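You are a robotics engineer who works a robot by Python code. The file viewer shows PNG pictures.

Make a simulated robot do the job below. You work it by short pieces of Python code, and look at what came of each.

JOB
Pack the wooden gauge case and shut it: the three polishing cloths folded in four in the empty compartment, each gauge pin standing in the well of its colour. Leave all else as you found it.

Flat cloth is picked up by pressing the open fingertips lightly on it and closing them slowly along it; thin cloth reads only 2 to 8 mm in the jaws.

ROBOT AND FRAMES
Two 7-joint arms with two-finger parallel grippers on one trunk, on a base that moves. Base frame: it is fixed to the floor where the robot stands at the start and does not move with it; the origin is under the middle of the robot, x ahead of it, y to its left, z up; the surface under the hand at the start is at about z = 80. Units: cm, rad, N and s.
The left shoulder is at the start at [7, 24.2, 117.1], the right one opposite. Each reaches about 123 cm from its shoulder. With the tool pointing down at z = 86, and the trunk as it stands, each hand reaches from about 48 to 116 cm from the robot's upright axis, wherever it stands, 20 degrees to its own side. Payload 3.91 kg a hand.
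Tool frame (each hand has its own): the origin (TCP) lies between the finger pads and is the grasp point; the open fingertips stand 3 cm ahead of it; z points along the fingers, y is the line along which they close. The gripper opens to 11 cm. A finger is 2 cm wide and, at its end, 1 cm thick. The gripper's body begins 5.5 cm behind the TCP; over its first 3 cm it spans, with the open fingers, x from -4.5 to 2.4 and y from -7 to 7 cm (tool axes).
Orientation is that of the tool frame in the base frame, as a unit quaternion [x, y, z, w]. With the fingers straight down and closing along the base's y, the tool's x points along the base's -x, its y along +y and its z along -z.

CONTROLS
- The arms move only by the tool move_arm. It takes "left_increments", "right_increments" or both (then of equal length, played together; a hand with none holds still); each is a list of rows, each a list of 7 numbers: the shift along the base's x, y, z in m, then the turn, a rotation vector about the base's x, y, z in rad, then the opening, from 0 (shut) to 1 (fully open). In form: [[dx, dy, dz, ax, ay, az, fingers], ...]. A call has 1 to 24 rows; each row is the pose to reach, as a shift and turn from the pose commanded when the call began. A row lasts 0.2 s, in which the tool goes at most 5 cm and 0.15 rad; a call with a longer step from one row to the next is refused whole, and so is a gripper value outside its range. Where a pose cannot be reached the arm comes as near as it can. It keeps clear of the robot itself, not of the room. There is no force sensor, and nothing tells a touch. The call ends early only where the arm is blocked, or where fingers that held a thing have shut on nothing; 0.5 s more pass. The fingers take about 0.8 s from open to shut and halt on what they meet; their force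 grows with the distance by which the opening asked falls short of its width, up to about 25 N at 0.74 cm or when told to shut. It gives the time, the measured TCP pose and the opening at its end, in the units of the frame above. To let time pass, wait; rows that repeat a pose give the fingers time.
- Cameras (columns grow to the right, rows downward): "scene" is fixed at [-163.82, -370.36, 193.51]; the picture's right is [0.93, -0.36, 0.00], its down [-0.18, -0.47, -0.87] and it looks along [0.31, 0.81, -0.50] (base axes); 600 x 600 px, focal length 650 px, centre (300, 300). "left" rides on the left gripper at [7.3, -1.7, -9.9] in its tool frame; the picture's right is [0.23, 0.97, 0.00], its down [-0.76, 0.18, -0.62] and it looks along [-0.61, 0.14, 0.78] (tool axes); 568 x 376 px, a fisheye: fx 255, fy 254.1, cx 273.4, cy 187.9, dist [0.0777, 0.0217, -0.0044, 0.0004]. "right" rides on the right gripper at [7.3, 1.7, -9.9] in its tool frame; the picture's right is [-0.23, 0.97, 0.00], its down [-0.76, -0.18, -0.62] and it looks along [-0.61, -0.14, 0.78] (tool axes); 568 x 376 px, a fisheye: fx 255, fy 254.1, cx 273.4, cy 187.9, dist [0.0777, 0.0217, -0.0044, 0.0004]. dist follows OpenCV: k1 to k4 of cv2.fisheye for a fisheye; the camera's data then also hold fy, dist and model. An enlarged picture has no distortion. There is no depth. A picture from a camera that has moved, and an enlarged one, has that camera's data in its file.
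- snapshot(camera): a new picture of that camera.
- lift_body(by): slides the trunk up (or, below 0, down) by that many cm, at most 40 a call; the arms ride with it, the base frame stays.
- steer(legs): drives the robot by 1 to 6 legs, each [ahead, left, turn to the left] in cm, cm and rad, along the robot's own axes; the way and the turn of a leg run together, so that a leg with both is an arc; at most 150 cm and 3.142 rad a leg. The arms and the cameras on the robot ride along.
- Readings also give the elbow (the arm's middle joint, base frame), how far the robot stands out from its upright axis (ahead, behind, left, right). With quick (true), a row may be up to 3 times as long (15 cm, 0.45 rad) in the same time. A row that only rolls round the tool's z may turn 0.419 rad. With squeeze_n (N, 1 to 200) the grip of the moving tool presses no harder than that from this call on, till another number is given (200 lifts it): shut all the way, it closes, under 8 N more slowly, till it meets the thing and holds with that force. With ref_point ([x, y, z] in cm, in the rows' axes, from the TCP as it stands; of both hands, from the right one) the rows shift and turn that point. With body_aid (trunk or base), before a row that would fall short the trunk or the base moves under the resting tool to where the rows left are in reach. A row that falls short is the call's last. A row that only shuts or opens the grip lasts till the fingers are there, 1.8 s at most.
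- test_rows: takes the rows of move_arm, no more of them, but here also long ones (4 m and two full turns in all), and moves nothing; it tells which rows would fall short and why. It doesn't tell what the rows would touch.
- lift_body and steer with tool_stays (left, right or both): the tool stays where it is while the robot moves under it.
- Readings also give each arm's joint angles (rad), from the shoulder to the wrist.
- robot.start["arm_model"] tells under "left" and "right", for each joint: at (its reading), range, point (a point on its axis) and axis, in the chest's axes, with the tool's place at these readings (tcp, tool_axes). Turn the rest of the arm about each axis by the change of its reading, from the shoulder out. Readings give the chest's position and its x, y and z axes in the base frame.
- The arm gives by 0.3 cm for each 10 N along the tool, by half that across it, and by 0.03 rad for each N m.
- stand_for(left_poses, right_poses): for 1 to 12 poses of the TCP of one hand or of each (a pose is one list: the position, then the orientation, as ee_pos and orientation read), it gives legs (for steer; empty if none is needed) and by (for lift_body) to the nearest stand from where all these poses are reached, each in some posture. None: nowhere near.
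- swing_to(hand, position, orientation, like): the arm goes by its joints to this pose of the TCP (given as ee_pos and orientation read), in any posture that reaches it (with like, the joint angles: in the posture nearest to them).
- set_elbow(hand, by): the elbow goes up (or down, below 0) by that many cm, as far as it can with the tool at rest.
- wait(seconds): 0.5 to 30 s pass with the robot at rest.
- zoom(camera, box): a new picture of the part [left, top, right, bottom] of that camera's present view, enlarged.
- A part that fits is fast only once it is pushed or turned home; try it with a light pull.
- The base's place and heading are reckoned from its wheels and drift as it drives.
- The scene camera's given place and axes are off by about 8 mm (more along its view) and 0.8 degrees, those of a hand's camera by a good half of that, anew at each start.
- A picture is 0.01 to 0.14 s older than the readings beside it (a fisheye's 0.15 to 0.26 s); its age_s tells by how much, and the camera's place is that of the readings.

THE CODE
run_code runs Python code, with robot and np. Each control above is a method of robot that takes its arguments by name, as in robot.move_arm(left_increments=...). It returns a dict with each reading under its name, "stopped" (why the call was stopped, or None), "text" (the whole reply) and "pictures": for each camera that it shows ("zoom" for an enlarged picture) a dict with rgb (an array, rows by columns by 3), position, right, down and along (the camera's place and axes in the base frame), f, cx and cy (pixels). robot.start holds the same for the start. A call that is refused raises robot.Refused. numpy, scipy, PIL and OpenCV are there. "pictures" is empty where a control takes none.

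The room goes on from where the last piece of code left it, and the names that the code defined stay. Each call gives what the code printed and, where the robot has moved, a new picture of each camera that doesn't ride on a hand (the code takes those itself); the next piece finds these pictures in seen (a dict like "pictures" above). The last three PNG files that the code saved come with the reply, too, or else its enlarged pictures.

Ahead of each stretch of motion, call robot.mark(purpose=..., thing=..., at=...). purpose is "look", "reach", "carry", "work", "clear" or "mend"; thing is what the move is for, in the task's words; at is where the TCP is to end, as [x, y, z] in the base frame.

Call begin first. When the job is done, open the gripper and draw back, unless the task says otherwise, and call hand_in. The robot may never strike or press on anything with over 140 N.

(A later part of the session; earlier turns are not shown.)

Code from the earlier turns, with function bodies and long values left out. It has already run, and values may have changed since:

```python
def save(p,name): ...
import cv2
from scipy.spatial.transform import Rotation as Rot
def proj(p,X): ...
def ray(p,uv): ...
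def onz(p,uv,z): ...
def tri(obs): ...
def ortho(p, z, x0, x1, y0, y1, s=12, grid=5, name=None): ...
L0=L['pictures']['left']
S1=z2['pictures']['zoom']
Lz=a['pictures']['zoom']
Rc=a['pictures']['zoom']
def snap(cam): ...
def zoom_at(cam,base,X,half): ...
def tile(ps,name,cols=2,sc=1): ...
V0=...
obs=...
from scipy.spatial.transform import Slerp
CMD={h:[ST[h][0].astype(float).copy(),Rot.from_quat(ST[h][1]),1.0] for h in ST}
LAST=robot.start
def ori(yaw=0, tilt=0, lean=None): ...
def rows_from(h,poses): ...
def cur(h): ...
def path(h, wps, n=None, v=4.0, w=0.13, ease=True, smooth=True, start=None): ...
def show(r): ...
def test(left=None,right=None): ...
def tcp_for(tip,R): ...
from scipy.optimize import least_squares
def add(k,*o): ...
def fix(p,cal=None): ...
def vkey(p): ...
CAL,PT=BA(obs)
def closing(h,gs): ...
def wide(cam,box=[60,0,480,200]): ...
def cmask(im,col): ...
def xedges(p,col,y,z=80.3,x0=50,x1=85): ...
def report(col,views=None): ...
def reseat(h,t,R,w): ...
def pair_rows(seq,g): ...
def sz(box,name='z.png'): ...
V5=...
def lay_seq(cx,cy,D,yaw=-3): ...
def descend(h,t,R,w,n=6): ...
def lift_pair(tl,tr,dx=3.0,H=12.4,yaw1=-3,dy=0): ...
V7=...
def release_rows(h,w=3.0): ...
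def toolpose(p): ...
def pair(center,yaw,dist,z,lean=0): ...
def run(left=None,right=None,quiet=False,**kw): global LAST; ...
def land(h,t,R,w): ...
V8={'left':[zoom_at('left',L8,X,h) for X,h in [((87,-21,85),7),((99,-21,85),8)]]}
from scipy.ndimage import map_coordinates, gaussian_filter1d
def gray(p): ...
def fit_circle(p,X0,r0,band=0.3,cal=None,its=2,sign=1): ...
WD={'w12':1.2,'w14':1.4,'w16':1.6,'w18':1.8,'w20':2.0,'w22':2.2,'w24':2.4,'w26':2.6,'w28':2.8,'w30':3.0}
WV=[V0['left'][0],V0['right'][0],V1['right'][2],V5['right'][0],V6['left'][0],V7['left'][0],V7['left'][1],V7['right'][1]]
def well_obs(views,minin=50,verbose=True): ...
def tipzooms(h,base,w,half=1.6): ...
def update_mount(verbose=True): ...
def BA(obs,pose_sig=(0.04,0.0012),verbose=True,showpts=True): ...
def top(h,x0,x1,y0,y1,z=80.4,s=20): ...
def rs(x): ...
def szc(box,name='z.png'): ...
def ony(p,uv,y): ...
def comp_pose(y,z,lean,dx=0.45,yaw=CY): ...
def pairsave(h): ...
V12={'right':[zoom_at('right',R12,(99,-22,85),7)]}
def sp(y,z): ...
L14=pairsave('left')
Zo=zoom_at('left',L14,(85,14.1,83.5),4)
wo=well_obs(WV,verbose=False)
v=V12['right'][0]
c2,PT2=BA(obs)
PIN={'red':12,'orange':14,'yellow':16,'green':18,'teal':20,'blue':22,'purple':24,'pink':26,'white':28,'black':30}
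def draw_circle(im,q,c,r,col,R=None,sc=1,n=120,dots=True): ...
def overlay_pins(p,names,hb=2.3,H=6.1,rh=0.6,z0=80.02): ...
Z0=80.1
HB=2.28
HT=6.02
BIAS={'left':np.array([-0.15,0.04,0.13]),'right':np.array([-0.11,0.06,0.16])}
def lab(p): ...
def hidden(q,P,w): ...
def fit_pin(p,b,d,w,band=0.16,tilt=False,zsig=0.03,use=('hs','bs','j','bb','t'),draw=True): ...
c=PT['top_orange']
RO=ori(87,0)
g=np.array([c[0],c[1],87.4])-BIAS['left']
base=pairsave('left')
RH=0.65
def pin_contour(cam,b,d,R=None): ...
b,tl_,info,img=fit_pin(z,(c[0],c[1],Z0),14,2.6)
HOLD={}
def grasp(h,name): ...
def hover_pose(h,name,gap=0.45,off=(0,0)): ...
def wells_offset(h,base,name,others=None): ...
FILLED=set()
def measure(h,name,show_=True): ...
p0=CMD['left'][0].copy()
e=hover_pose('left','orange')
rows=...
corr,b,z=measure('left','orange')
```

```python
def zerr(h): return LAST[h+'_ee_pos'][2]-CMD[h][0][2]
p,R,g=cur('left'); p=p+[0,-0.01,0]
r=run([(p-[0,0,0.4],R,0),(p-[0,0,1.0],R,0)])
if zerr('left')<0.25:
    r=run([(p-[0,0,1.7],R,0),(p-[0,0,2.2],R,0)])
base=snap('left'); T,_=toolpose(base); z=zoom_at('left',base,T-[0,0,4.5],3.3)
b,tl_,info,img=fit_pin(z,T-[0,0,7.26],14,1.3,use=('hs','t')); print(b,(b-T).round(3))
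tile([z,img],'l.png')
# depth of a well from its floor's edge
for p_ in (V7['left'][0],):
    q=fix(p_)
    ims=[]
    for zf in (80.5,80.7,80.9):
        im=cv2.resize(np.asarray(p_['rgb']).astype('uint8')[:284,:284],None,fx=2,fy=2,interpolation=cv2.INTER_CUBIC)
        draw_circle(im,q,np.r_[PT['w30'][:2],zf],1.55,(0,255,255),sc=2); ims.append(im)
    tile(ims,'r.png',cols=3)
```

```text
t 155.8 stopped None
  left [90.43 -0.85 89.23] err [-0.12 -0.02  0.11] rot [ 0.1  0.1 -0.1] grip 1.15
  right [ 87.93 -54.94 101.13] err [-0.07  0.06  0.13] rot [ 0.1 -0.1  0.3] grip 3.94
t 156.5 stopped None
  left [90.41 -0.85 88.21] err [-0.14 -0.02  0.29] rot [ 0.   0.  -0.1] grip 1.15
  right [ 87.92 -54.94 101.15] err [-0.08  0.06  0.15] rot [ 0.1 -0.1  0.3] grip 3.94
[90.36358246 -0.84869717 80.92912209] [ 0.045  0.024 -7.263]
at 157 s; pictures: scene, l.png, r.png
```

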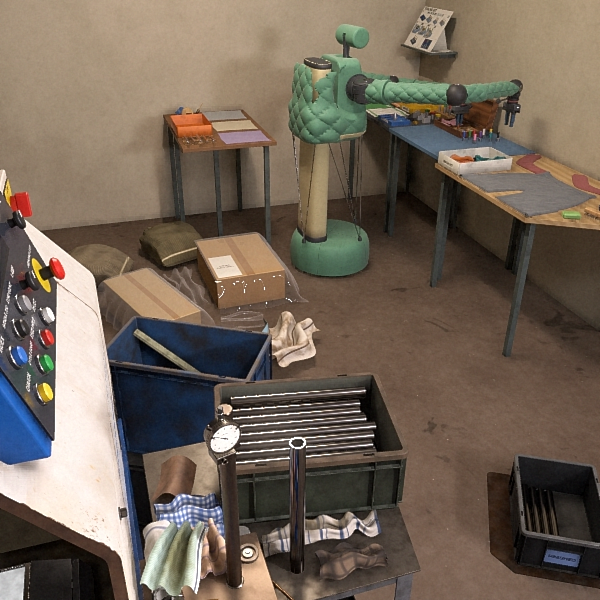

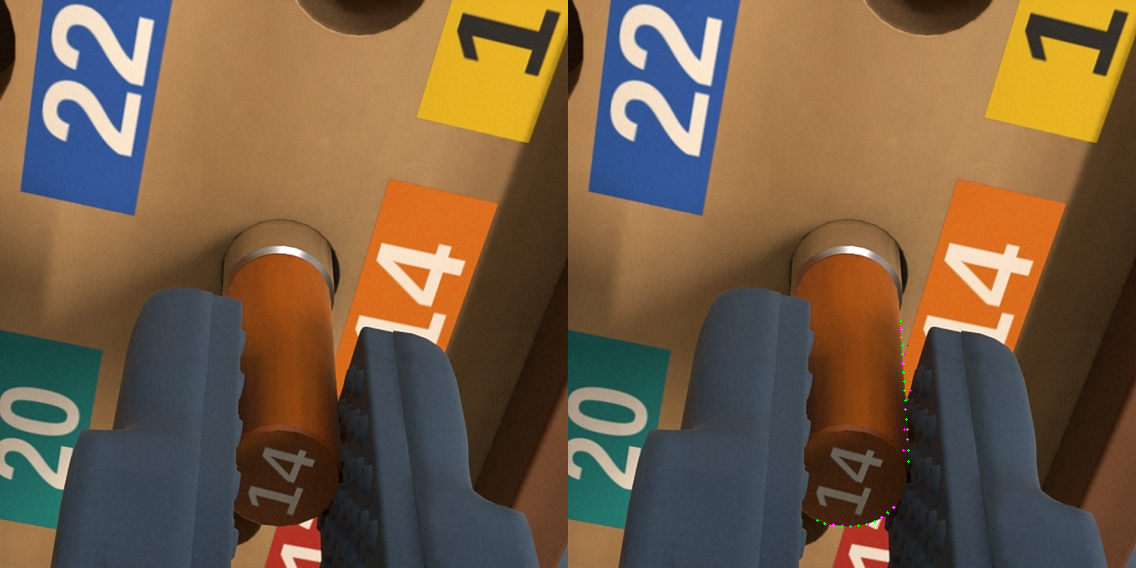

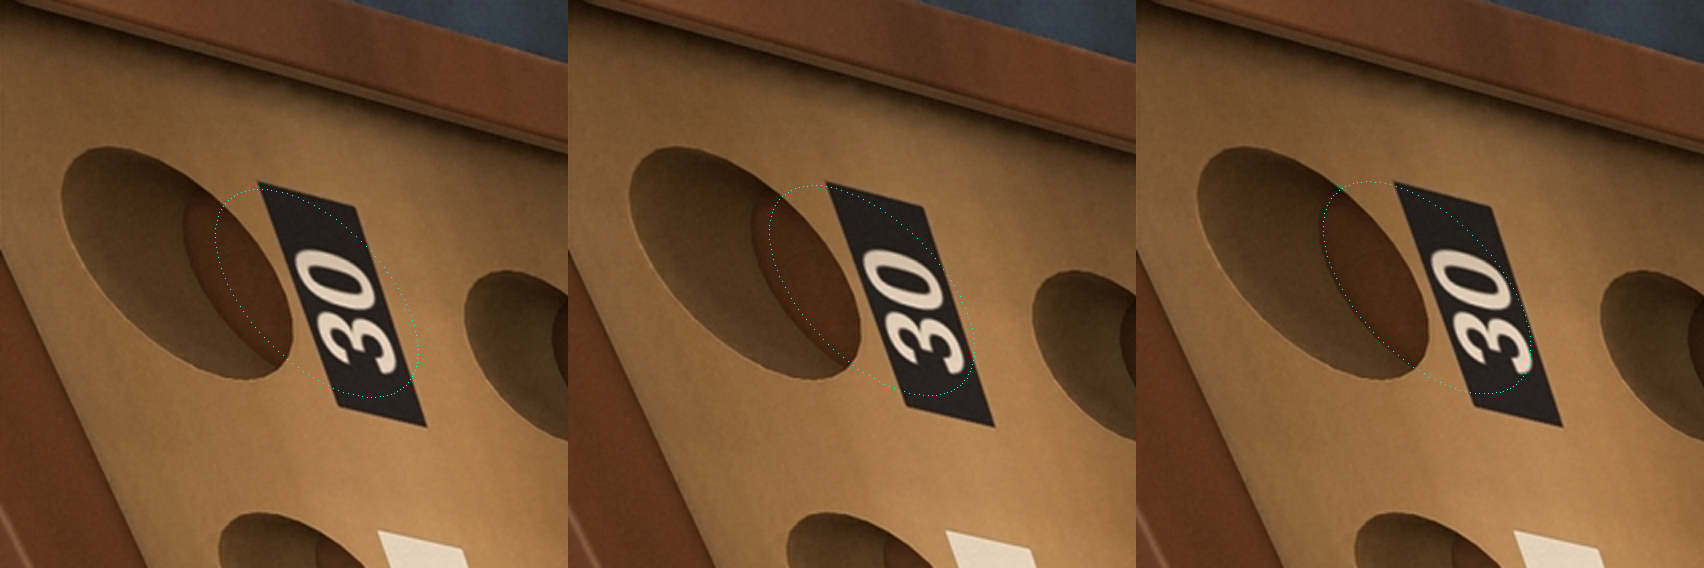

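```python
FILLED.add('w14')
p,R,g=cur('left')
robot.mark(purpose='clear',thing='orange gauge pin',at=[76,27,104])
rel=[(p+[0,0,0.12],R,1.8),(p+[0,0,0.15],R,2.4),(p+[0,0,1.4],R,2.4),(p+[0,0,3.6],R,2.4)]
Sl=Slerp([0,1],Rot.concatenate([R,ori(-3,0)]))
a=rel+path('left',[(p+[-2.5,5,8.5],Sl(0.2),3),((76,27,104),Sl(1.0),6)],n=14,start=rel[-1])
RT=ori(15,0); GZ=86.7
def pick_pose(name): c=PT['top_'+name]; return np.array([c[0],c[1],GZ])-BIAS['right']
g=pick_pose('pink')
b=[cur('right')]*4+path('right',[((87.5,-36,97.5),ori(8,0),3),(g+[0,-1.5,6],RT,2.6),(g+[0,0,3.5],RT,2.6)],n=11)+[(g+[0,0,dz],RT,2.6) for dz in(2.0,0.7,0)]
r=run(a[:4],quiet=True)
robot.mark(purpose='reach',thing='pink gauge pin',at=[float(v) for v in g])
r=run(a[4:],b[4:])
def precheck(name,h='right'):
    c=PT['top_'+name]; base=pairsave(h); z=zoom_at(h,base,(c[0],c[1],83.0),3.4); T,R=toolpose(z)
    b,tl_,info,img=fit_pin(z,(c[0],c[1],Z0),PIN[name],2.6,band=0.2); d=R.inv().apply(b-T)
    print(name,'pin',b.round(3),'in tool',d.round(3),info); return d,z,img
d,z,img=precheck('pink'); tile([z,img],'l.png'); s1=szc([432,105,492,150])
```

```text
t 161.9 stopped None
  left [ 75.84  27.08 104.11] err [-0.16  0.08  0.11] rot [0.  0.  0.3] grip 5.86
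  right [ 87.13 -25.26  86.81] err [-0.17  0.07  0.27] rot [-0.1  0.2 -0.2] grip 2.62
pink pin [ 87.148 -25.297  80.132] in tool [-0.055 -0.036  6.682] {'hs': (32, 0.004), 'bs': (15, -0.004), 'bb': (30, -0.0), 't': (14, -0.001)}
at 162 s; pictures: scene, l.png, z.png
```

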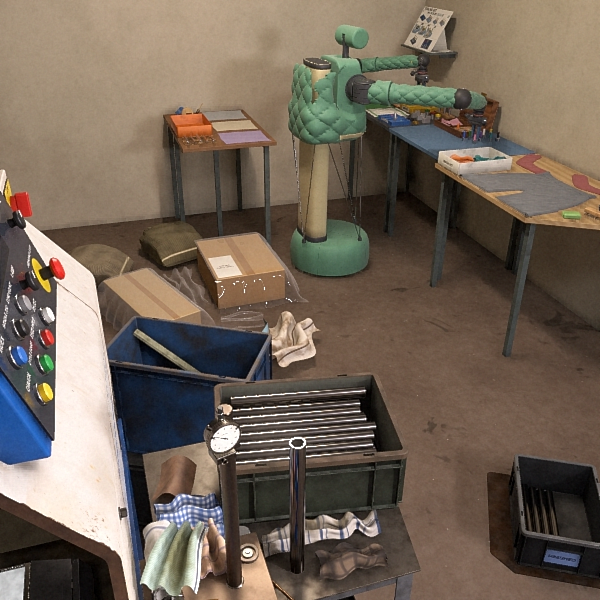

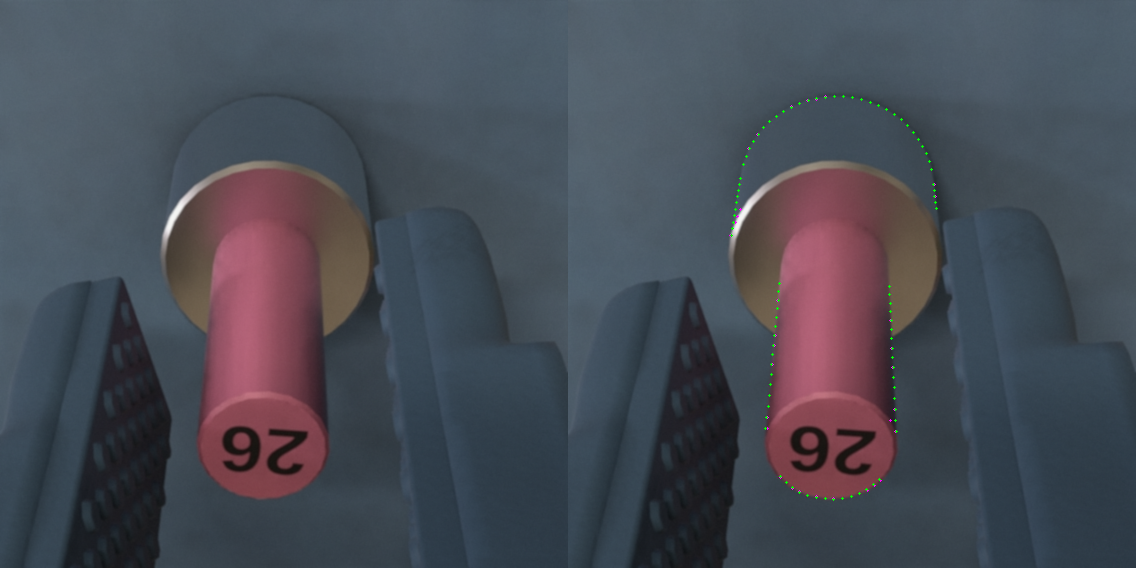

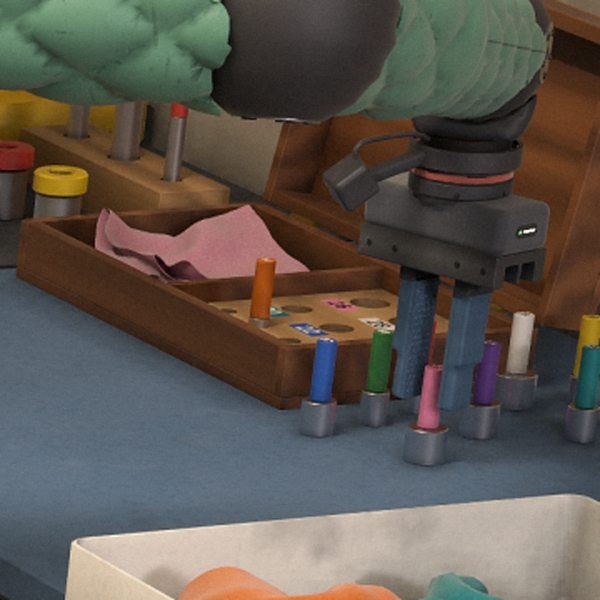

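```python
DZ0={'right':0.0,'left':-0.1}
def fit_wells(views,name,dz0=0.0,zs=0.1):
    tgt='w%d'%PIN[name]; x=np.array([0,0,dz0,0.0]); w0=PT[tgt]
    for it,band in enumerate((0.25,0.15,0.09)):
        D=[]
        for p in views:
            q=fix(p); q['raw']=p; im=np.log(gray(p).mean(2)+12); H,W=im.shape
            for k,d in WD.items():
                if k in FILLED or np.linalg.norm(PT[k]-w0)>11: continue
                c=PT[k]+x[:3]; r=d/2+0.04; a0=np.arctan2(q['position'][1]-c[1],q['position'][0]-c[0])
                an=a0+(np.linspace(-1.1,1.1,30) if k==tgt else np.linspace(-np.pi,np.pi,48,endpoint=False))
                rr=np.linspace(r-(min(band,0.1) if k==tgt else band),r+band,41)
                P=c+np.stack([np.cos(an)[:,None]*rr,np.sin(an)[:,None]*rr,0*an[:,None]*rr],-1); uv=proj(q,P)
                ok=((uv[...,0]>1)&(uv[...,0]<W-2)&(uv[...,1]>1)&(uv[...,1]<H-2)).all(1)&~hidden(q,P[:,20],1.3)
                v=map_coordinates(im,[uv[...,1],uv[...,0]],order=1,mode='nearest'); g=gaussian_filter1d(v,1.5,axis=1,order=1)/(rr[1]-rr[0])*0.01
                g[:,:2]=0; g[:,-2:]=0; kk=g.argmax(1); ok&=g.max(1)>0.012
                if ok.sum()>=10: D.append((k,q['position'],P[np.arange(len(an)),kk][ok],d/2+0.04))
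        def res(x,split=False):
            out=[]
            for k,o,E,r in D:
                c=PT[k]+x[:3]; s=(c[2]-o[2])/(E[:,2]-o[2]); Q=o+(E-o)*s[:,None]
                out.append((np.linalg.norm(Q[:,:2]-c[:2],axis=1)-r-x[3])/0.015*(1.0 if k==tgt else 0.7))
            if split: return out
            return np.concatenate(out+[[(x[2]-dz0)/zs*3,x[3]/0.01*3]])
        x=least_squares(res,x,loss='cauchy',f_scale=1.5,x_scale=0.01).x
    info={}
    for (k,_,_,_),e in zip(D,res(x,True)): info[k]=(int((np.abs(e)<2).sum()),len(e))
    return x,info
def measure(h,name,show_=True):
    base=pairsave(h); T,R=toolpose(base); w=PT['w%d'%PIN[name]]
    b0=np.array([T[0],T[1],T[2]-HOLD['dz']]); z=zoom_at(h,base,b0+[0,0,2.2],3.5)
    b,tl_,info,img=fit_pin(z,b0,PIN[name],1.3,band=0.2)
    b2,tl2,info2,_=fit_pin(z,b,PIN[name],1.3,band=0.1,tilt=True,draw=False)
    zw=zoom_at(h,base,w*0.6+0.4*np.array([93.5,-3,82.5]),8.5)
    x,wi=fit_wells([z,zw],name,DZ0[h])
    print('pin-tool',(b-T).round(3),info,'| tilt fit',(b2-b).round(3),tl2.round(2))
    print('wells',x.round(3),wi)
    corr=w[:2]+x[:2]-b2[:2]; gap=b[2]-w[2]-x[2]; print('correction',corr.round(3),'gap',round(gap,2))
    draw_circle(img,fix(z),w+x[:3],PIN[name]/20+0.05,(0,255,255),n=90)
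    if show_: tile([z,img,zw],'l.png',cols=3)
    return corr,gap,z
def carry_pin(name,h='right'):
    w=PT['w%d'%PIN[name]]
    robot.mark(purpose='carry',thing=name+' gauge pin',at=[float(w[0]),float(w[1]),87.5])
    grasp(h,name)
    p0=CMD[h][0].copy(); e=hover_pose(h,name,off=OFF); u=(e-p0)*[1,1,0]; L_=np.linalg.norm(u); u/=L_
    ztop=p0[2]+8.2
    wp=[(p0+[0,0,5.2],None,0),(np.r_[(p0+u*1.3)[:2],ztop-0.6],None,0),(np.r_[(p0+u*L_/2)[:2],ztop+0.5],None,0),(np.r_[(e-u*1.3)[:2],ztop-0.5],None,0),(np.r_[e[:2],ztop-3.0],None,0),(e+[0,0,1.0],None,0)]
    rows=path(h,wp,v=3.6)+[(e,CMD[h][1],0)]
    return run(**{h:rows})
OFF=np.array([0.0,0.0])
r=carry_pin('pink'); corr,gap,z=measure('right','pink')
```

```text
grip 1.2 tcp [ 87.12 -25.24  86.84]
t 167.7 stopped None
  left [ 75.83  27.13 104.13] err [-0.17  0.13  0.13] rot [-0.1  0.   0.3] grip 5.86
  right [100.92   1.85  89.79] err [-0.15  0.06  0.26] rot [ 0.   0.  -0.2] grip 1.2
pin-tool [ 0.078  0.024 -6.764] {'hs': (16, -0.01), 'bs': (15, 0.001), 'bb': (30, 0.001), 't': (12, 0.003)} | tilt fit [ 0.002  0.004 -0.001] [ 0.16 -0.04]
wells [-0.088  0.001  0.037 -0.007] {'w26': (30, 30), 'w20': (46, 48), 'w22': (48, 48), 'w28': (48, 48), 'w30': (48, 48)}
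correction [-0.107 -0.03 ] gap 0.49
at 168 s; pictures: scene, l.png
```

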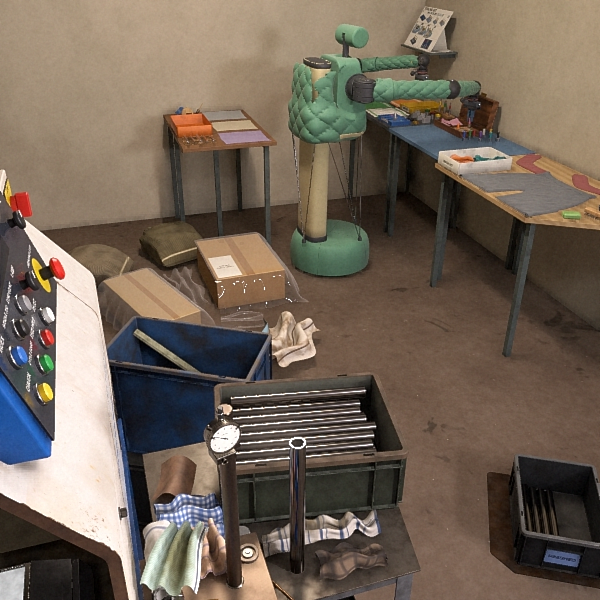

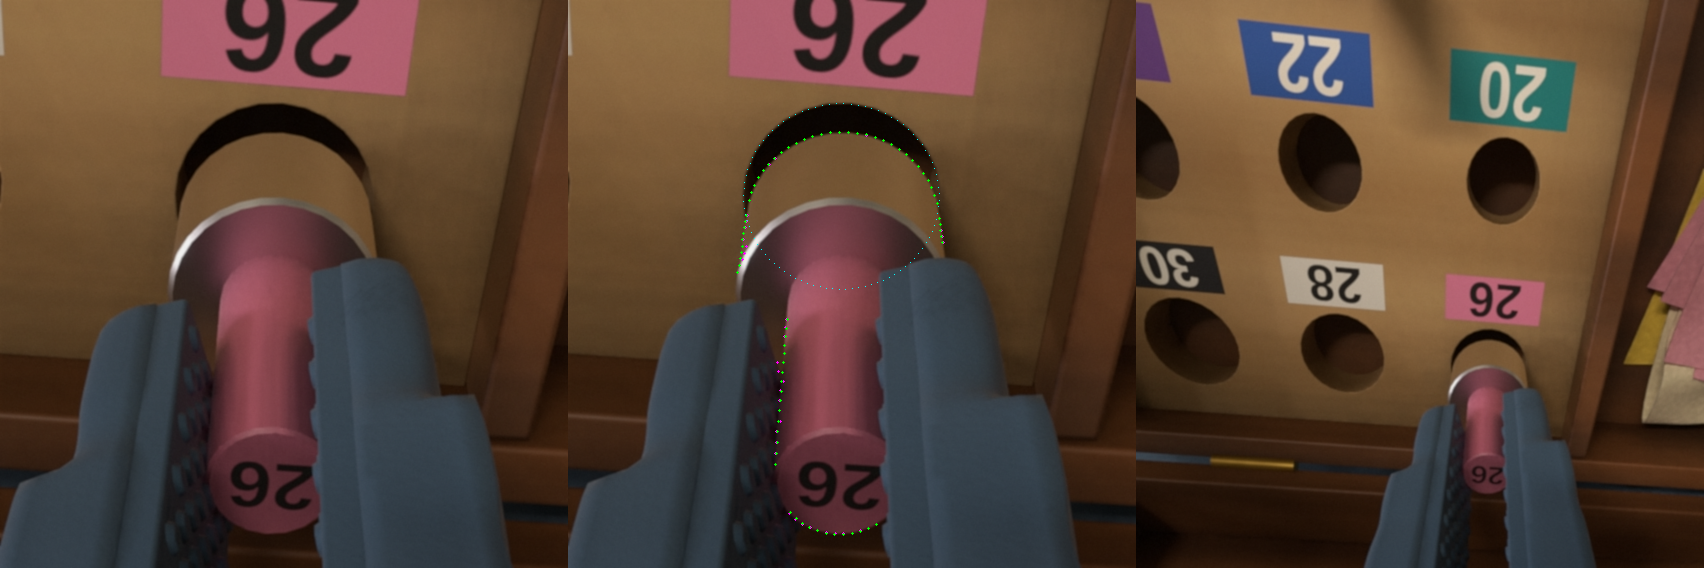

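```python
def insert(name,corr,gap,h='right'):
    p,R,g=cur(h); e0=zerr(h); p=p+[corr[0],corr[1],0]
    r=run(**{h:[(p-[0,0,0.12],R,0),(p-[0,0,gap-0.05],R,0),(p-[0,0,gap+0.4],R,0)]},quiet=True)
    print('entered: give',round(zerr(h)-e0,2),'xy',(np.array(r[h+'_ee_pos'])-CMD[h][0]).round(2))
    if zerr(h)-e0>0.17: print('BLOCKED'); return False
    r=run(**{h:[(p-[0,0,gap+1.15],R,0),(p-[0,0,gap+1.66],R,0)]},quiet=True)
    rise=r[h+'_ee_pos'][2]-Z0-HOLD['dz']
    print('seated: give',round(zerr(h)-e0,2),'foot above table',round(rise,2))
    base=snap(h); T,_=toolpose(base); z=zoom_at(h,base,T-[0,0,4.0],3.5); save(z,'z.png')
    ok=rise<0.95
    if ok: FILLED.add('w%d'%PIN[name])
    return ok
ok=insert('pink',corr,gap)
```

```text
entered: give 0.01 xy [-0.08  0.07  0.27]
seated: give -0.01 foot above table 0.79
at 169 s; pictures: scene, z.png
```

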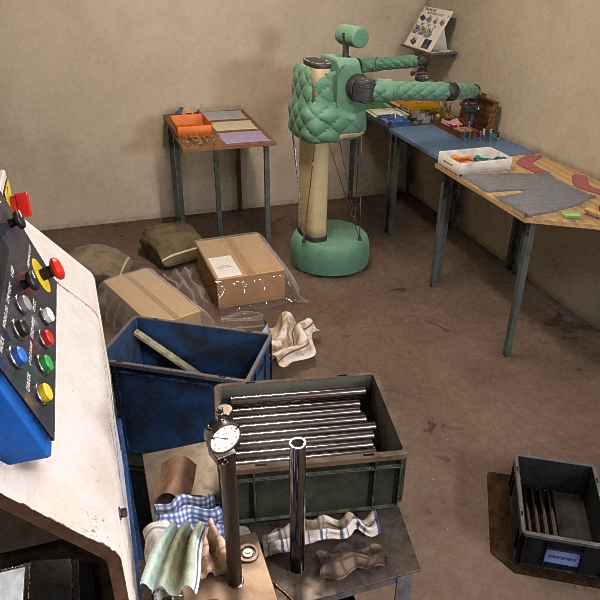

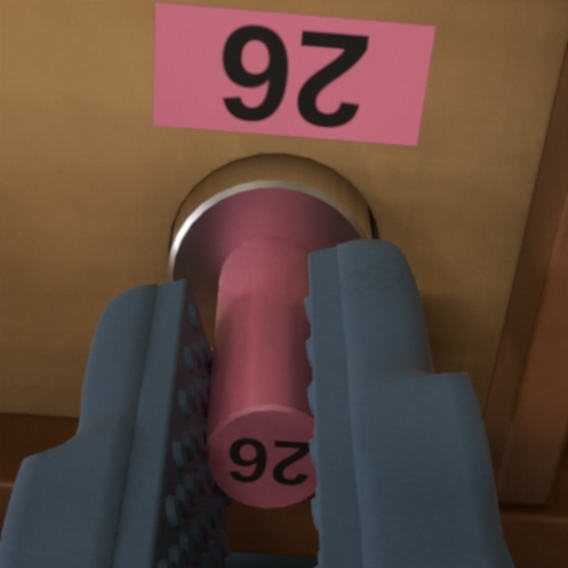

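```python
def crop(p,x0,y0,x1,y1,s): return cv2.resize(np.asarray(p['rgb']).astype('uint8')[y0:y1,x0:x1],None,fx=s,fy=s,interpolation=cv2.INTER_CUBIC)
tile([crop(S1,260,0,460,140,4),crop(Lz,110,440,310,568,4),crop(Rc,380,420,568,520,4),crop(L0,10,220,110,300,7)],'l.png')
save(snap('left'),'r.png')
```

```text
at 169 s; pictures: l.png, r.png
```

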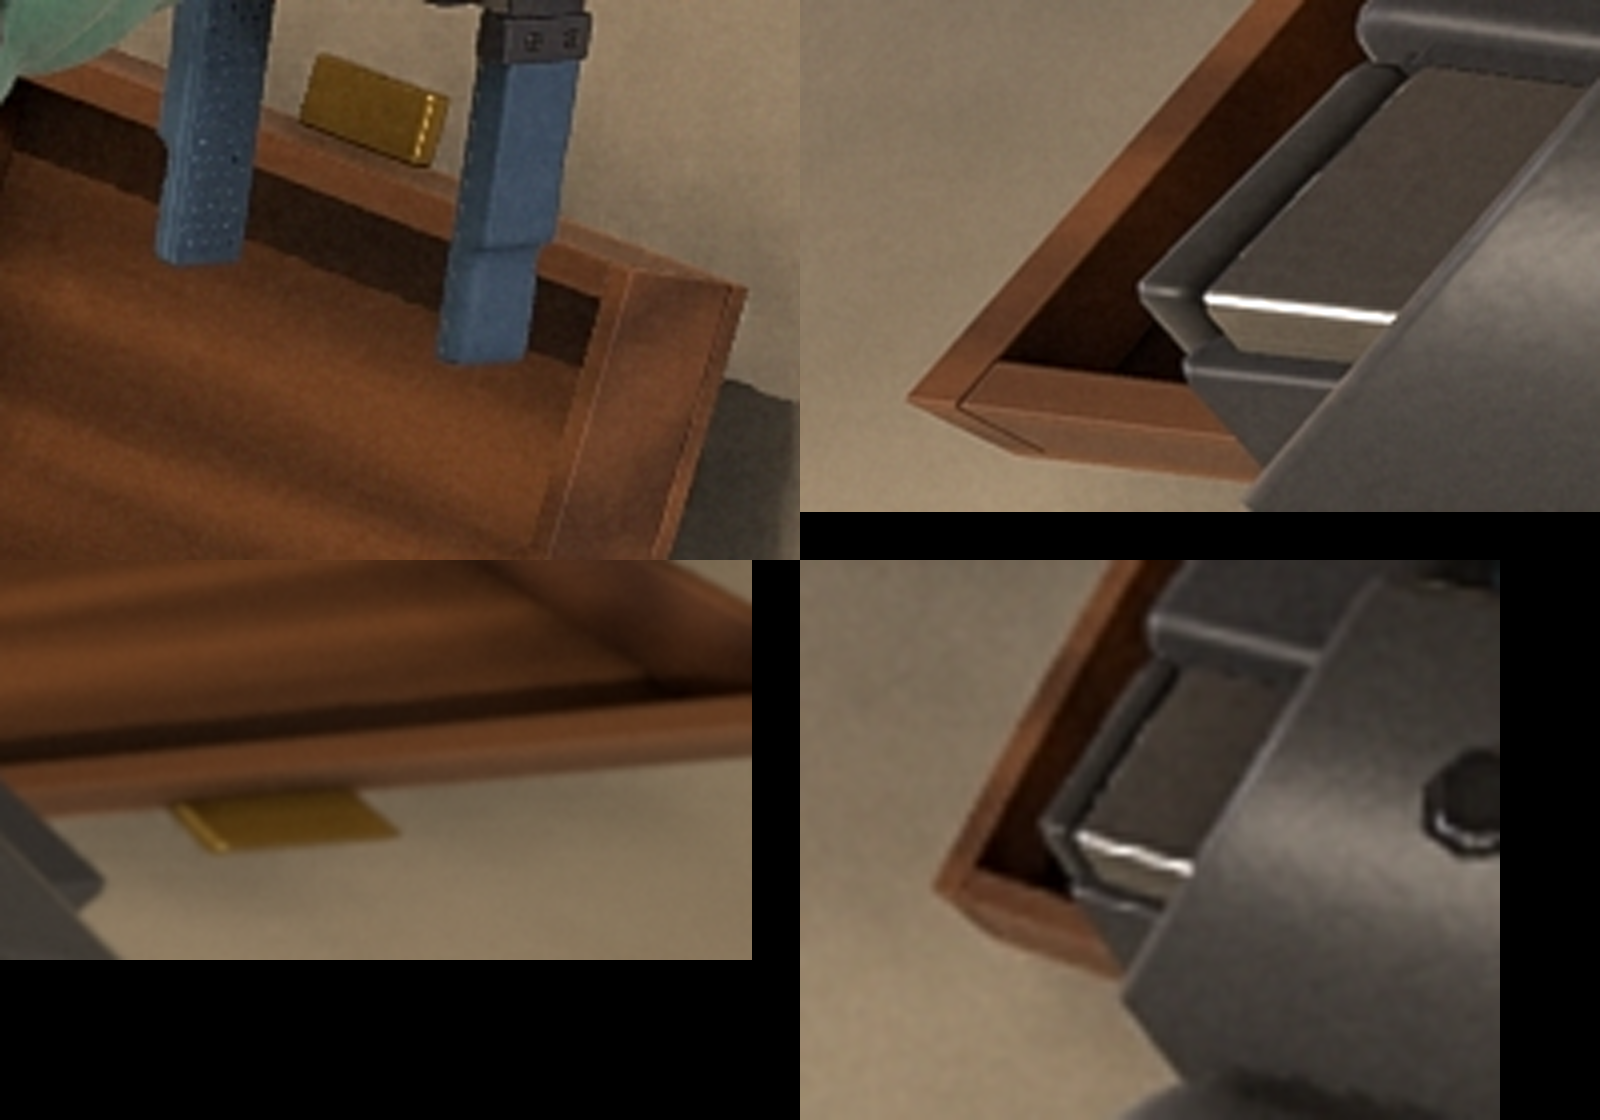

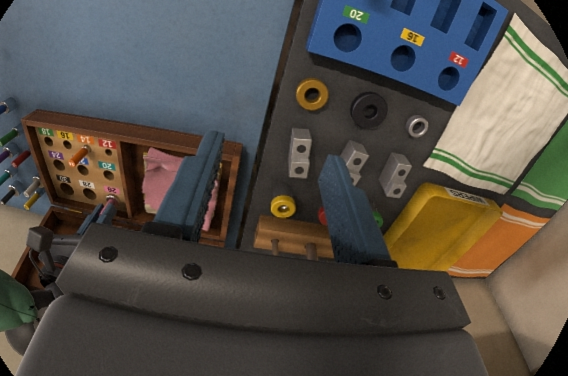

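```python
LID={}
for k,o_ in {'rimR':[(S1,(260+634/4,268/4)),(Lz,(110+108/4,440+401/4))],
             'topR':[(S1,(260+748/4,288/4)),(Lz,(110+220/4,440+456/4))],
             'tabR':[(S1,(260+435/4,93/4)),(Rc,(380+215/4,420+(852-560)/4))],
             'tabL':[(S1,(260+319/4,55/4)),(Rc,(380+400/4,420+(833-560)/4))]}.items():
    X,e=tri([(fix(p),uv) for p,uv in o_]); LID[k]=X; print(k,X.round(2),np.round(e,2))
u_c=Rot.from_euler('z',-3.1,degrees=True).apply([1,0,0]); v_c=np.cross([0,0,1],u_c)
HINGE=np.array([105.08,5.6,84.0])
def cc_(X): d=X-HINGE; return np.array([d@u_c,d@v_c,d[2]])
for k,X in LID.items(): c=cc_(X); print(k,c.round(2),'r',np.hypot(c[0],c[2]).round(2),'angle',np.degrees(np.arctan2(c[2],-c[0])).round(1))
X,e=tri([(fix(V0['left'][3]),(782-568,1022-568)),(fix(V0['right'][3]),(815-568,1049-568))]); print('hinge pin',X.round(2),e,cc_(X).round(2))
```

```text
rimR [107.48 -12.95 102.64] [0.07 0.07]
topR [111.19 -13.12 101.94] [0.01 0.01]
tabR [110.7    1.17 104.36] [0.02 0.02]
tabL [111.4    7.68 104.08] [0.05 0.05]
rimR [  3.4  -18.4   18.64] r 18.95 angle 100.4
topR [  7.11 -18.36  17.94] r 19.3 angle 111.6
tabR [ 5.85 -4.12 20.36] r 21.18 angle 106.0
tabL [ 6.2   2.41 20.08] r 21.02 angle 107.2
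hinge pin [105.5   17.35  84.27] [0.013259303222748358, 0.013259303222740808] [-0.22 11.75  0.27]
at 169 s; pictures: none, as the robot has not moved
```

```python
BIAS['right']=np.array([-0.13,0.065,0.26]); OFF=np.array([0.06,0.02]); DZ0['right']=0.03
def release_and_reach(prev,name,yaw=15,h='right'):
    p,R,g=cur(h); Rn=ori(yaw,0); gp=pick_pose(name)
    robot.mark(purpose='clear',thing=prev+' gauge pin',at=[float(v) for v in p+[0,0,3.5]])
    run(**{h:[(p,R,1.7),(p+[0,0,0.1],R,2.3)]},quiet=True)
    robot.mark(purpose='reach',thing=name+' gauge pin',at=[float(v) for v in gp])
    u=(gp-p)*[1,1,0]; L_=np.linalg.norm(u); u/=L_; S=Slerp([0,1],Rot.concatenate([R,Rn]))
    wp=[(np.r_[p[:2],90.4],R,2.3),(np.r_[(p+u*1.6)[:2],92.2],S(0.1),2.4),(np.r_[(p+u*L_/2)[:2],92.9],S(0.55),2.6),(np.r_[(gp-u*1.6)[:2],92.0],Rn,2.6),(np.r_[gp[:2],90.0],Rn,2.6),(gp+[0,0,0.9],Rn,2.6)]
    r=run(**{h:path(h,wp,v=3.8)+[(gp,Rn,2.6)]},quiet=True)
    print('at',np.array(r[h+'_ee_pos']),(np.array(r[h+'_ee_pos'])-gp).round(2))
    d,z,img=precheck(name); save({'rgb':img},'r.png')
    return d
def fetch(prev,name,yaw=15):
    d=release_and_reach(prev,name,yaw)
    if abs(d[1])>0.2 or abs(d[0])>0.3: print('OFF CENTRE'); return None,None
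    carry_pin(name); corr,gap,z=measure('right',name); return corr,gap
corr,gap=fetch('pink','white')
```

```text
at [100.3  -15.94  86.67] [-0.07  0.13  0.23]
white pin [100.257 -15.857  80.068] in tool [-0.015  0.088  6.594] {'hs': (32, -0.003), 'bs': (15, 0.0), 'bb': (30, 0.001), 't': (14, 0.002)}
grip 1.2 tcp [100.26 -15.97  86.67]
t 177.6 stopped None
  left [ 75.84  27.13 104.13] err [-0.16  0.13  0.13] rot [-0.1  0.   0.3] grip 5.86
  right [100.62  -3.34  89.55] err [-0.13  0.08  0.28] rot [-0.1  0.2 -0.2] grip 1.2
pin-tool [-0.053 -0.025 -6.572] {'hs': (6, -0.001), 'bs': (15, 0.004), 'bb': (30, 0.0), 't': (12, -0.0)} | tilt fit [ 0.002 -0.003 -0.012] [-0.15  0.11]
wells [-0.091 -0.018  0.037 -0.005] {'w28': (30, 30), 'w20': (48, 48), 'w22': (47, 48), 'w24': (48, 48), 'w30': (48, 48)}
correction [0.028 0.014] gap 0.43
at 178 s; pictures: scene, r.png, l.png
```

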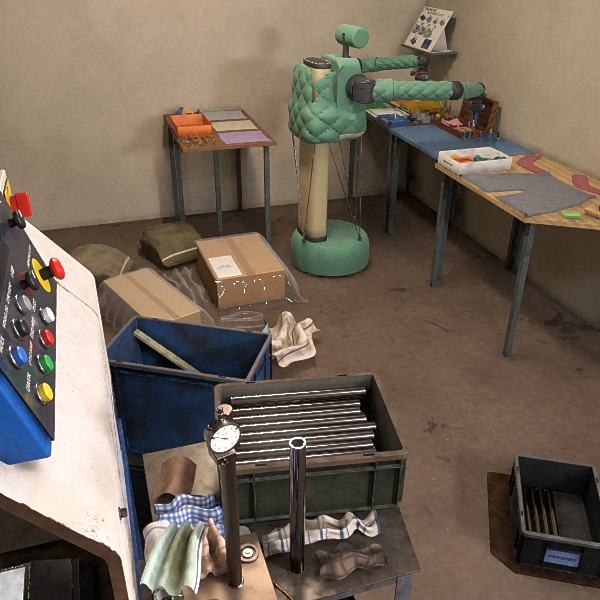

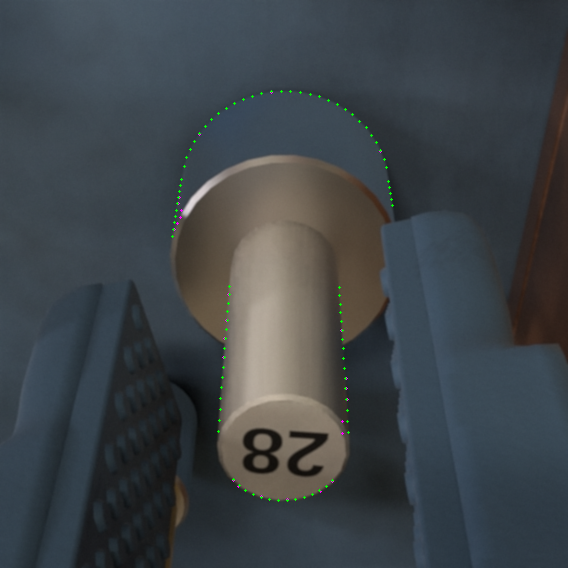

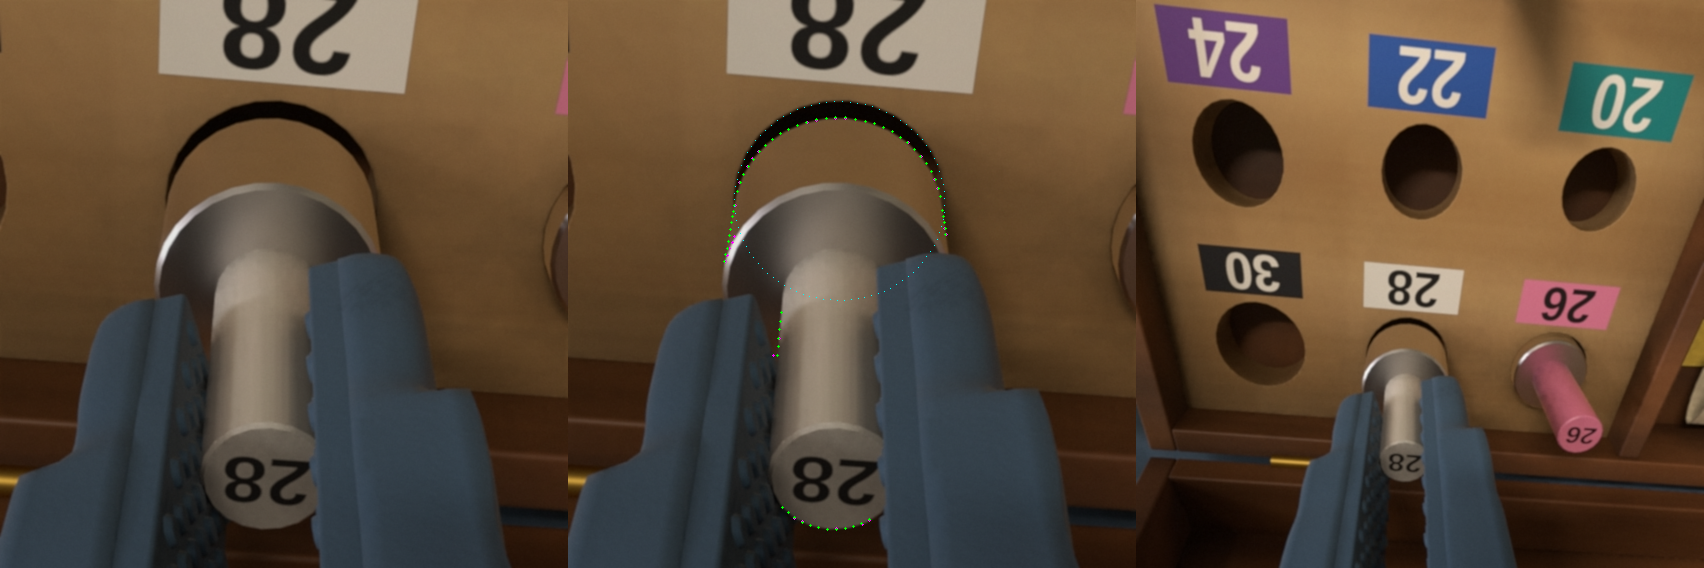

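```python
def fetch(prev,name,yaw=15):
    global OFF
    d=release_and_reach(prev,name,yaw)
    if abs(d[1])>0.2 or abs(d[0])>0.3: print('OFF CENTRE'); return None,None
    OFF=np.array([0.06,0.02])+CMD['right'][1].apply([d[0],0,0])[:2]
    carry_pin(name); corr,gap,z=measure('right',name); return corr,gap
if insert('white',corr,gap): corr,gap=fetch('white','black')
```

```text
entered: give -0.02 xy [-0.09  0.07  0.27]
seated: give 0.0 foot above table 0.79
at [104.39 -25.61  86.75] [-0.14  0.02  0.31]
black pin [104.474 -25.572  80.085] in tool [-0.124  0.025  6.665] {'hs': (32, 0.004), 'bs': (14, -0.003), 'bb': (24, 0.0), 't': (14, 0.001)}
grip 1.22 tcp [104.41 -25.66  86.66]
t 187.2 stopped None
  left [ 75.82  27.15 104.14] err [-0.18  0.15  0.14] rot [-0.1  0.   0.3] grip 5.86
  right [100.23  -8.53  89.52] err [-0.12  0.12  0.26] rot [-0.   0.1  0.1] grip 1.22
pin-tool [ 1.000e-03 -4.000e-03 -6.625e+00] {'hs': (4, -0.009), 'bs': (16, 0.0), 'bb': (30, 0.0), 't': (12, 0.002)} | tilt fit [ 0.003  0.002 -0.006] [ 0.11 -0.01]
wells [ 0.049  0.026 -0.16   0.009] {'w30': (19, 29), 'w22': (43, 48), 'w24': (47, 48)}
correction [0.23  0.018] gap 0.54
at 187 s; pictures: scene, z.png, r.png, l.png
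```

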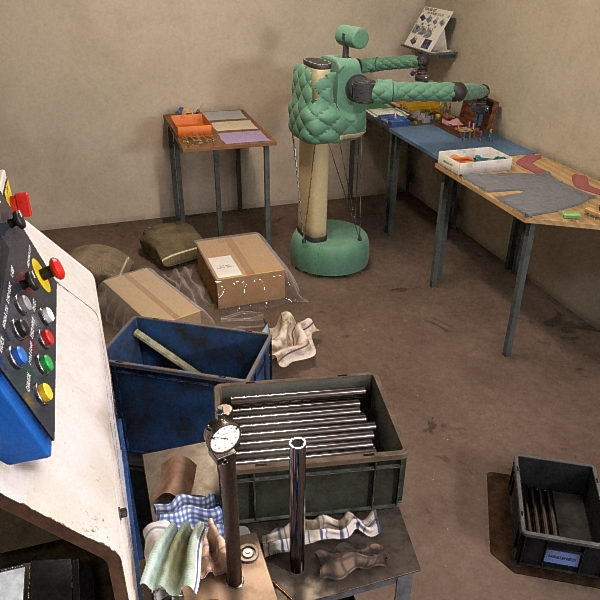

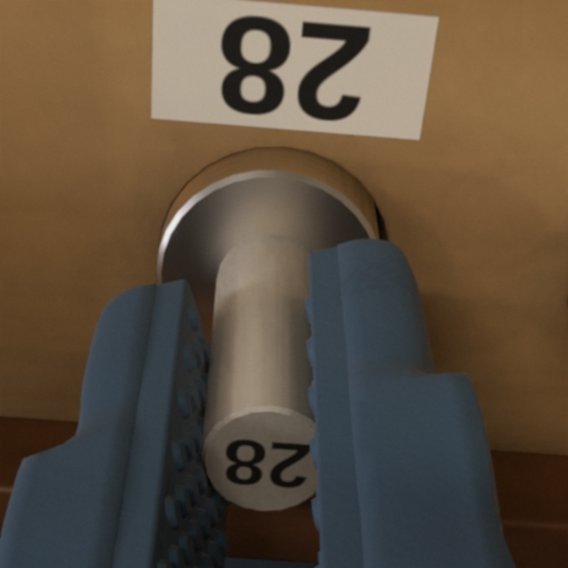

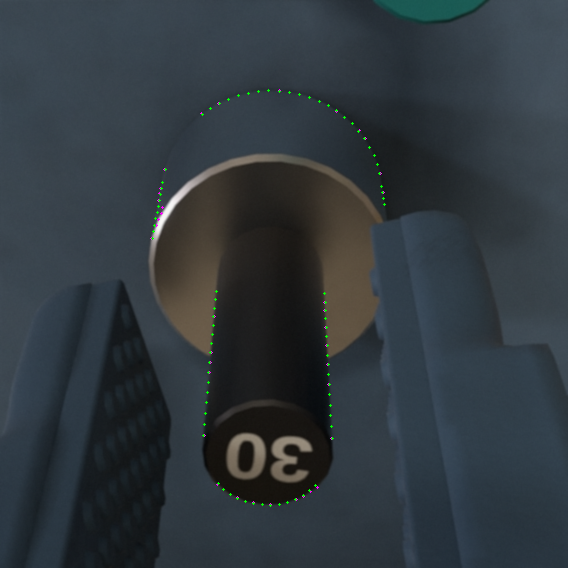

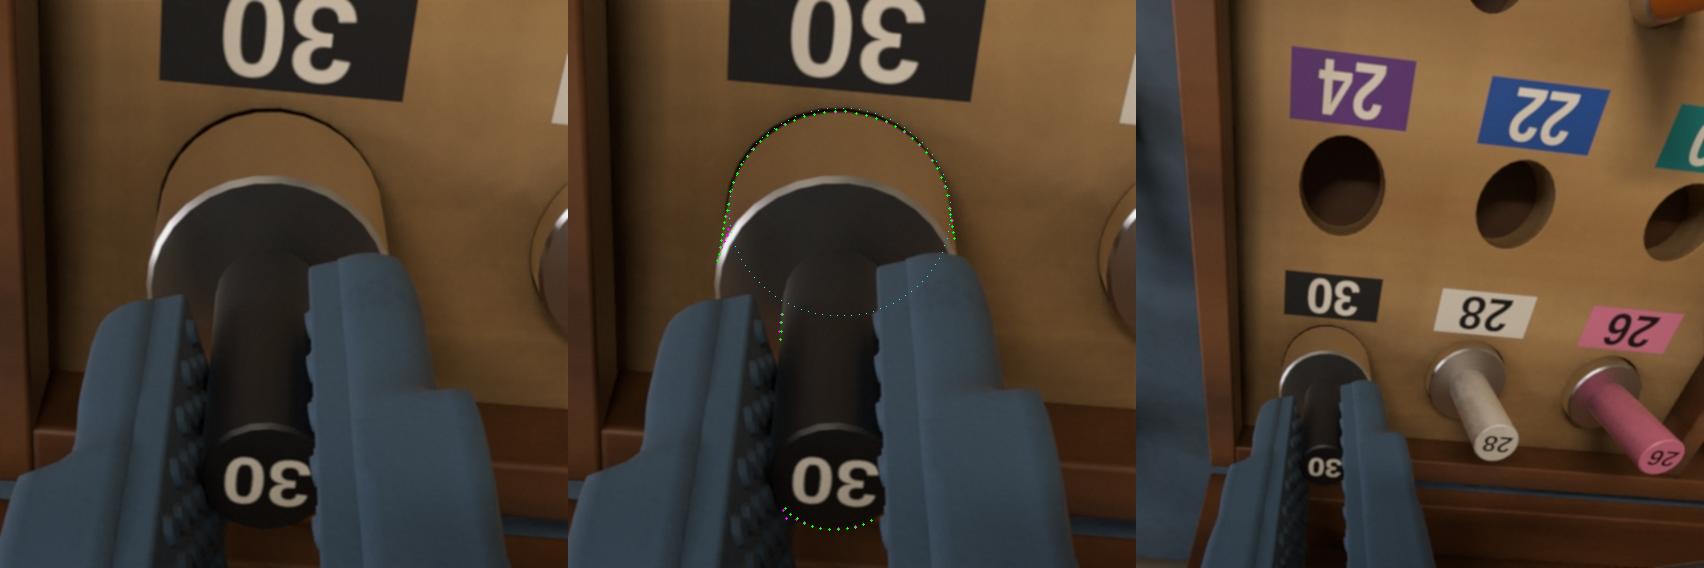

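```python
def fit_wells(views,name,dz0=0.0,zs=0.06,use_tgt=True):
    tgt='w%d'%PIN[name]; x=np.array([0,0,dz0,0.0]); w0=PT[tgt]
    for it,band in enumerate((0.3,0.15,0.09)):
        D=[]
        for p in views:
            q=fix(p); q['raw']=p; im=np.log(gray(p).mean(2)+12); H,W=im.shape
            for k,d in WD.items():
                if k in FILLED or (k==tgt and not use_tgt): continue
                c=PT[k]+x[:3]; r=d/2+0.04; a0=np.arctan2(q['position'][1]-c[1],q['position'][0]-c[0])
                an=a0+(np.linspace(-1.1,1.1,30) if k==tgt else np.linspace(-np.pi,np.pi,48,endpoint=False))
                rr=np.linspace(r-(min(band,0.1) if k==tgt else band),r+band,41)
                P=c+np.stack([np.cos(an)[:,None]*rr,np.sin(an)[:,None]*rr,0*an[:,None]*rr],-1); uv=proj(q,P)
                ok=((uv[...,0]>1)&(uv[...,0]<W-2)&(uv[...,1]>1)&(uv[...,1]<H-2)).all(1)&~hidden(q,P[:,20],1.3)
                v=map_coordinates(im,[uv[...,1],uv[...,0]],order=1,mode='nearest'); g=gaussian_filter1d(v,1.5,axis=1,order=1)/(rr[1]-rr[0])*0.01
                g[:,:2]=0; g[:,-2:]=0; kk=g.argmax(1); ok&=g.max(1)>0.012
                if ok.sum()>=10: D.append((k,q['position'],P[np.arange(len(an)),kk][ok],d/2+0.04))
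        def res(x,split=False):
            out=[]
            for k,o,E,r in D:
                c=PT[k]+x[:3]; s=(c[2]-o[2])/(E[:,2]-o[2]); Q=o+(E-o)*s[:,None]
                out.append((np.linalg.norm(Q[:,:2]-c[:2],axis=1)-r-x[3])/0.015*(1.0 if k==tgt else 0.7))
            if split: return out
            return np.concatenate(out+[np.full(9,(x[2]-dz0)/zs),np.full(9,x[3]/0.01)])
        x=least_squares(res,x,loss='cauchy',f_scale=1.5,x_scale=0.01).x
    info={}
    for (k,_,_,_),e in zip(D,res(x,True)): info[k]=(int((np.abs(e)<2).sum()),len(e))
    return x,info
base=snap('right'); T,R=toolpose(base); print(T.round(3),LAST['right_ee_pos'])
b0=np.array([T[0],T[1],T[2]-HOLD['dz']]); z=zoom_at('right',base,b0+[0,0,2.2],3.5); z3=zoom_at('right',base,b0+[-0.5,0,0],1.8)
zw=zoom_at('right',base,(94,-5,82.5),9)
for zz in(z,z3): print('pin',fit_pin(zz,b0,30,1.3,band=0.1)[0].round(3))
for vs,ut in(([zw],False),([zw,z],True),([zw,z3],True)):
    x,wi=fit_wells(vs,'black',0.03,use_tgt=ut); print((PT['w30']+x[:3]).round(3),x.round(3),wi)
tile([z3,zw],'l.png')
```

```text
[100.215  -8.521  89.512] [100.23, -8.53, 89.52]
pin [100.215  -8.525  82.885]
pin [100.203  -8.52   82.94 ]
[100.459  -8.5    82.421] [ 0.06   0.03  -0.087 -0.006] {'w12': (16, 23), 'w16': (44, 44), 'w18': (33, 33), 'w20': (46, 48), 'w22': (48, 48), 'w24': (47, 48)}
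[100.447  -8.493  82.385] [ 0.048  0.037 -0.123  0.001] {'w12': (8, 24), 'w16': (44, 44), 'w18': (32, 33), 'w20': (37, 48), 'w22': (48, 48), 'w24': (48, 48), 'w30': (20, 30)}
[100.447  -8.494  82.387] [ 0.048  0.036 -0.121  0.001] {'w12': (8, 24), 'w16': (44, 44), 'w18': (32, 33), 'w20': (37, 48), 'w22': (48, 48), 'w24': (48, 48), 'w30': (20, 30)}
at 187 s; pictures: l.png
```

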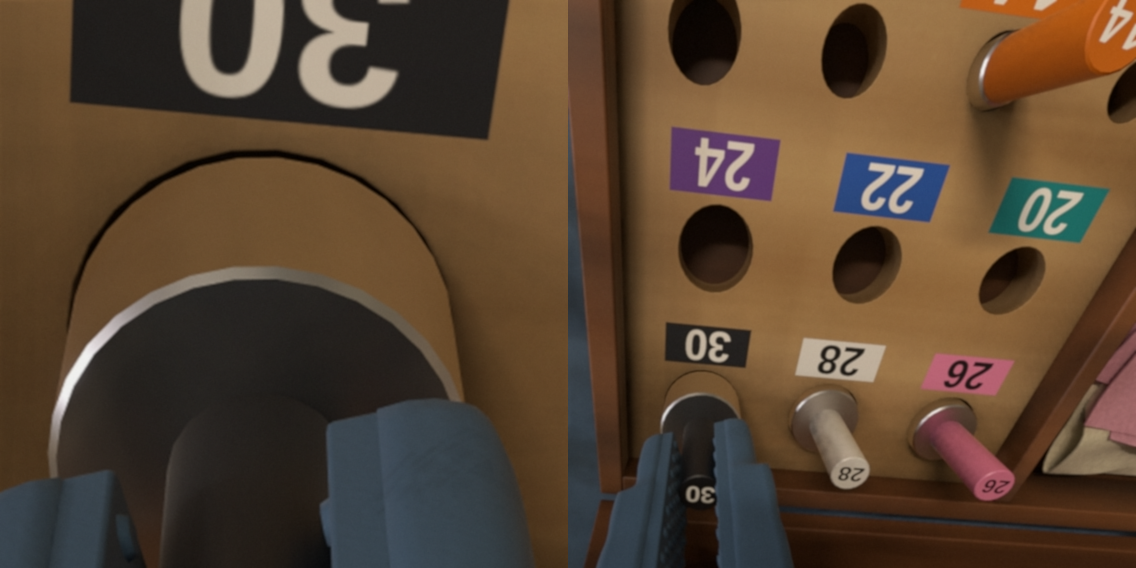

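```python
def measure(h,name,show_=True):
    base=pairsave(h); T,R=toolpose(base); w=PT['w%d'%PIN[name]]
    b0=np.array([T[0],T[1],T[2]-HOLD['dz']]); z=zoom_at(h,base,b0+[0,0,2.2],3.5)
    b,tl_,info,img=fit_pin(z,b0,PIN[name],1.3,band=0.2)
    b2,tl2,info2,_=fit_pin(z,b,PIN[name],1.3,band=0.1,tilt=True,draw=False)
    zw=zoom_at(h,base,w*0.4+0.6*np.array([92,-3,82.5]),9)
    x,wi=fit_wells([z,zw],name,DZ0[h])
    print('pin-tool',(b-T).round(3),info,'| tilt fit',(b2-b).round(3),tl2.round(2))
    print('wells',x.round(3),wi)
    corr=w[:2]+x[:2]-b2[:2]; gap=b[2]-w[2]-x[2]; print('correction',corr.round(3),'gap',round(gap,2))
    draw_circle(img,fix(z),w+x[:3],PIN[name]/20+0.05,(0,255,255),n=90)
    if show_: tile([z,img,zw],'l.png',cols=3)
    return corr,gap,z
DZ0['right']=0.0
p,R,g=cur('right')
r=run(right=[(p+[0.22,0.02,-0.1],R,0),(p+[0.24,0.025,-0.2],R,0)])
corr,gap,z=measure('right','black')
```

```text
t 188.0 stopped None
  left [ 75.83  27.13 104.12] err [-0.17  0.13  0.12] rot [-0.1  0.   0.3] grip 5.86
  right [100.52  -8.55  89.33] err [-0.07  0.07  0.27] rot [-0.   0.1 -0.1] grip 1.22
pin-tool [-1.20e-02 -6.00e-03 -6.61e+00] {'hs': (4, -0.006), 'bs': (16, -0.003), 'bb': (30, 0.001), 't': (12, 0.004)} | tilt fit [0.002 0.004 0.001] [ 0.16 -0.05]
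wells [ 0.002 -0.061 -0.062 -0.002] {'w30': (27, 30), 'w16': (27, 27), 'w18': (21, 22), 'w20': (46, 48), 'w22': (48, 48), 'w24': (48, 48)}
correction [-0.083 -0.039] gap 0.27
at 188 s; pictures: scene, l.png
```

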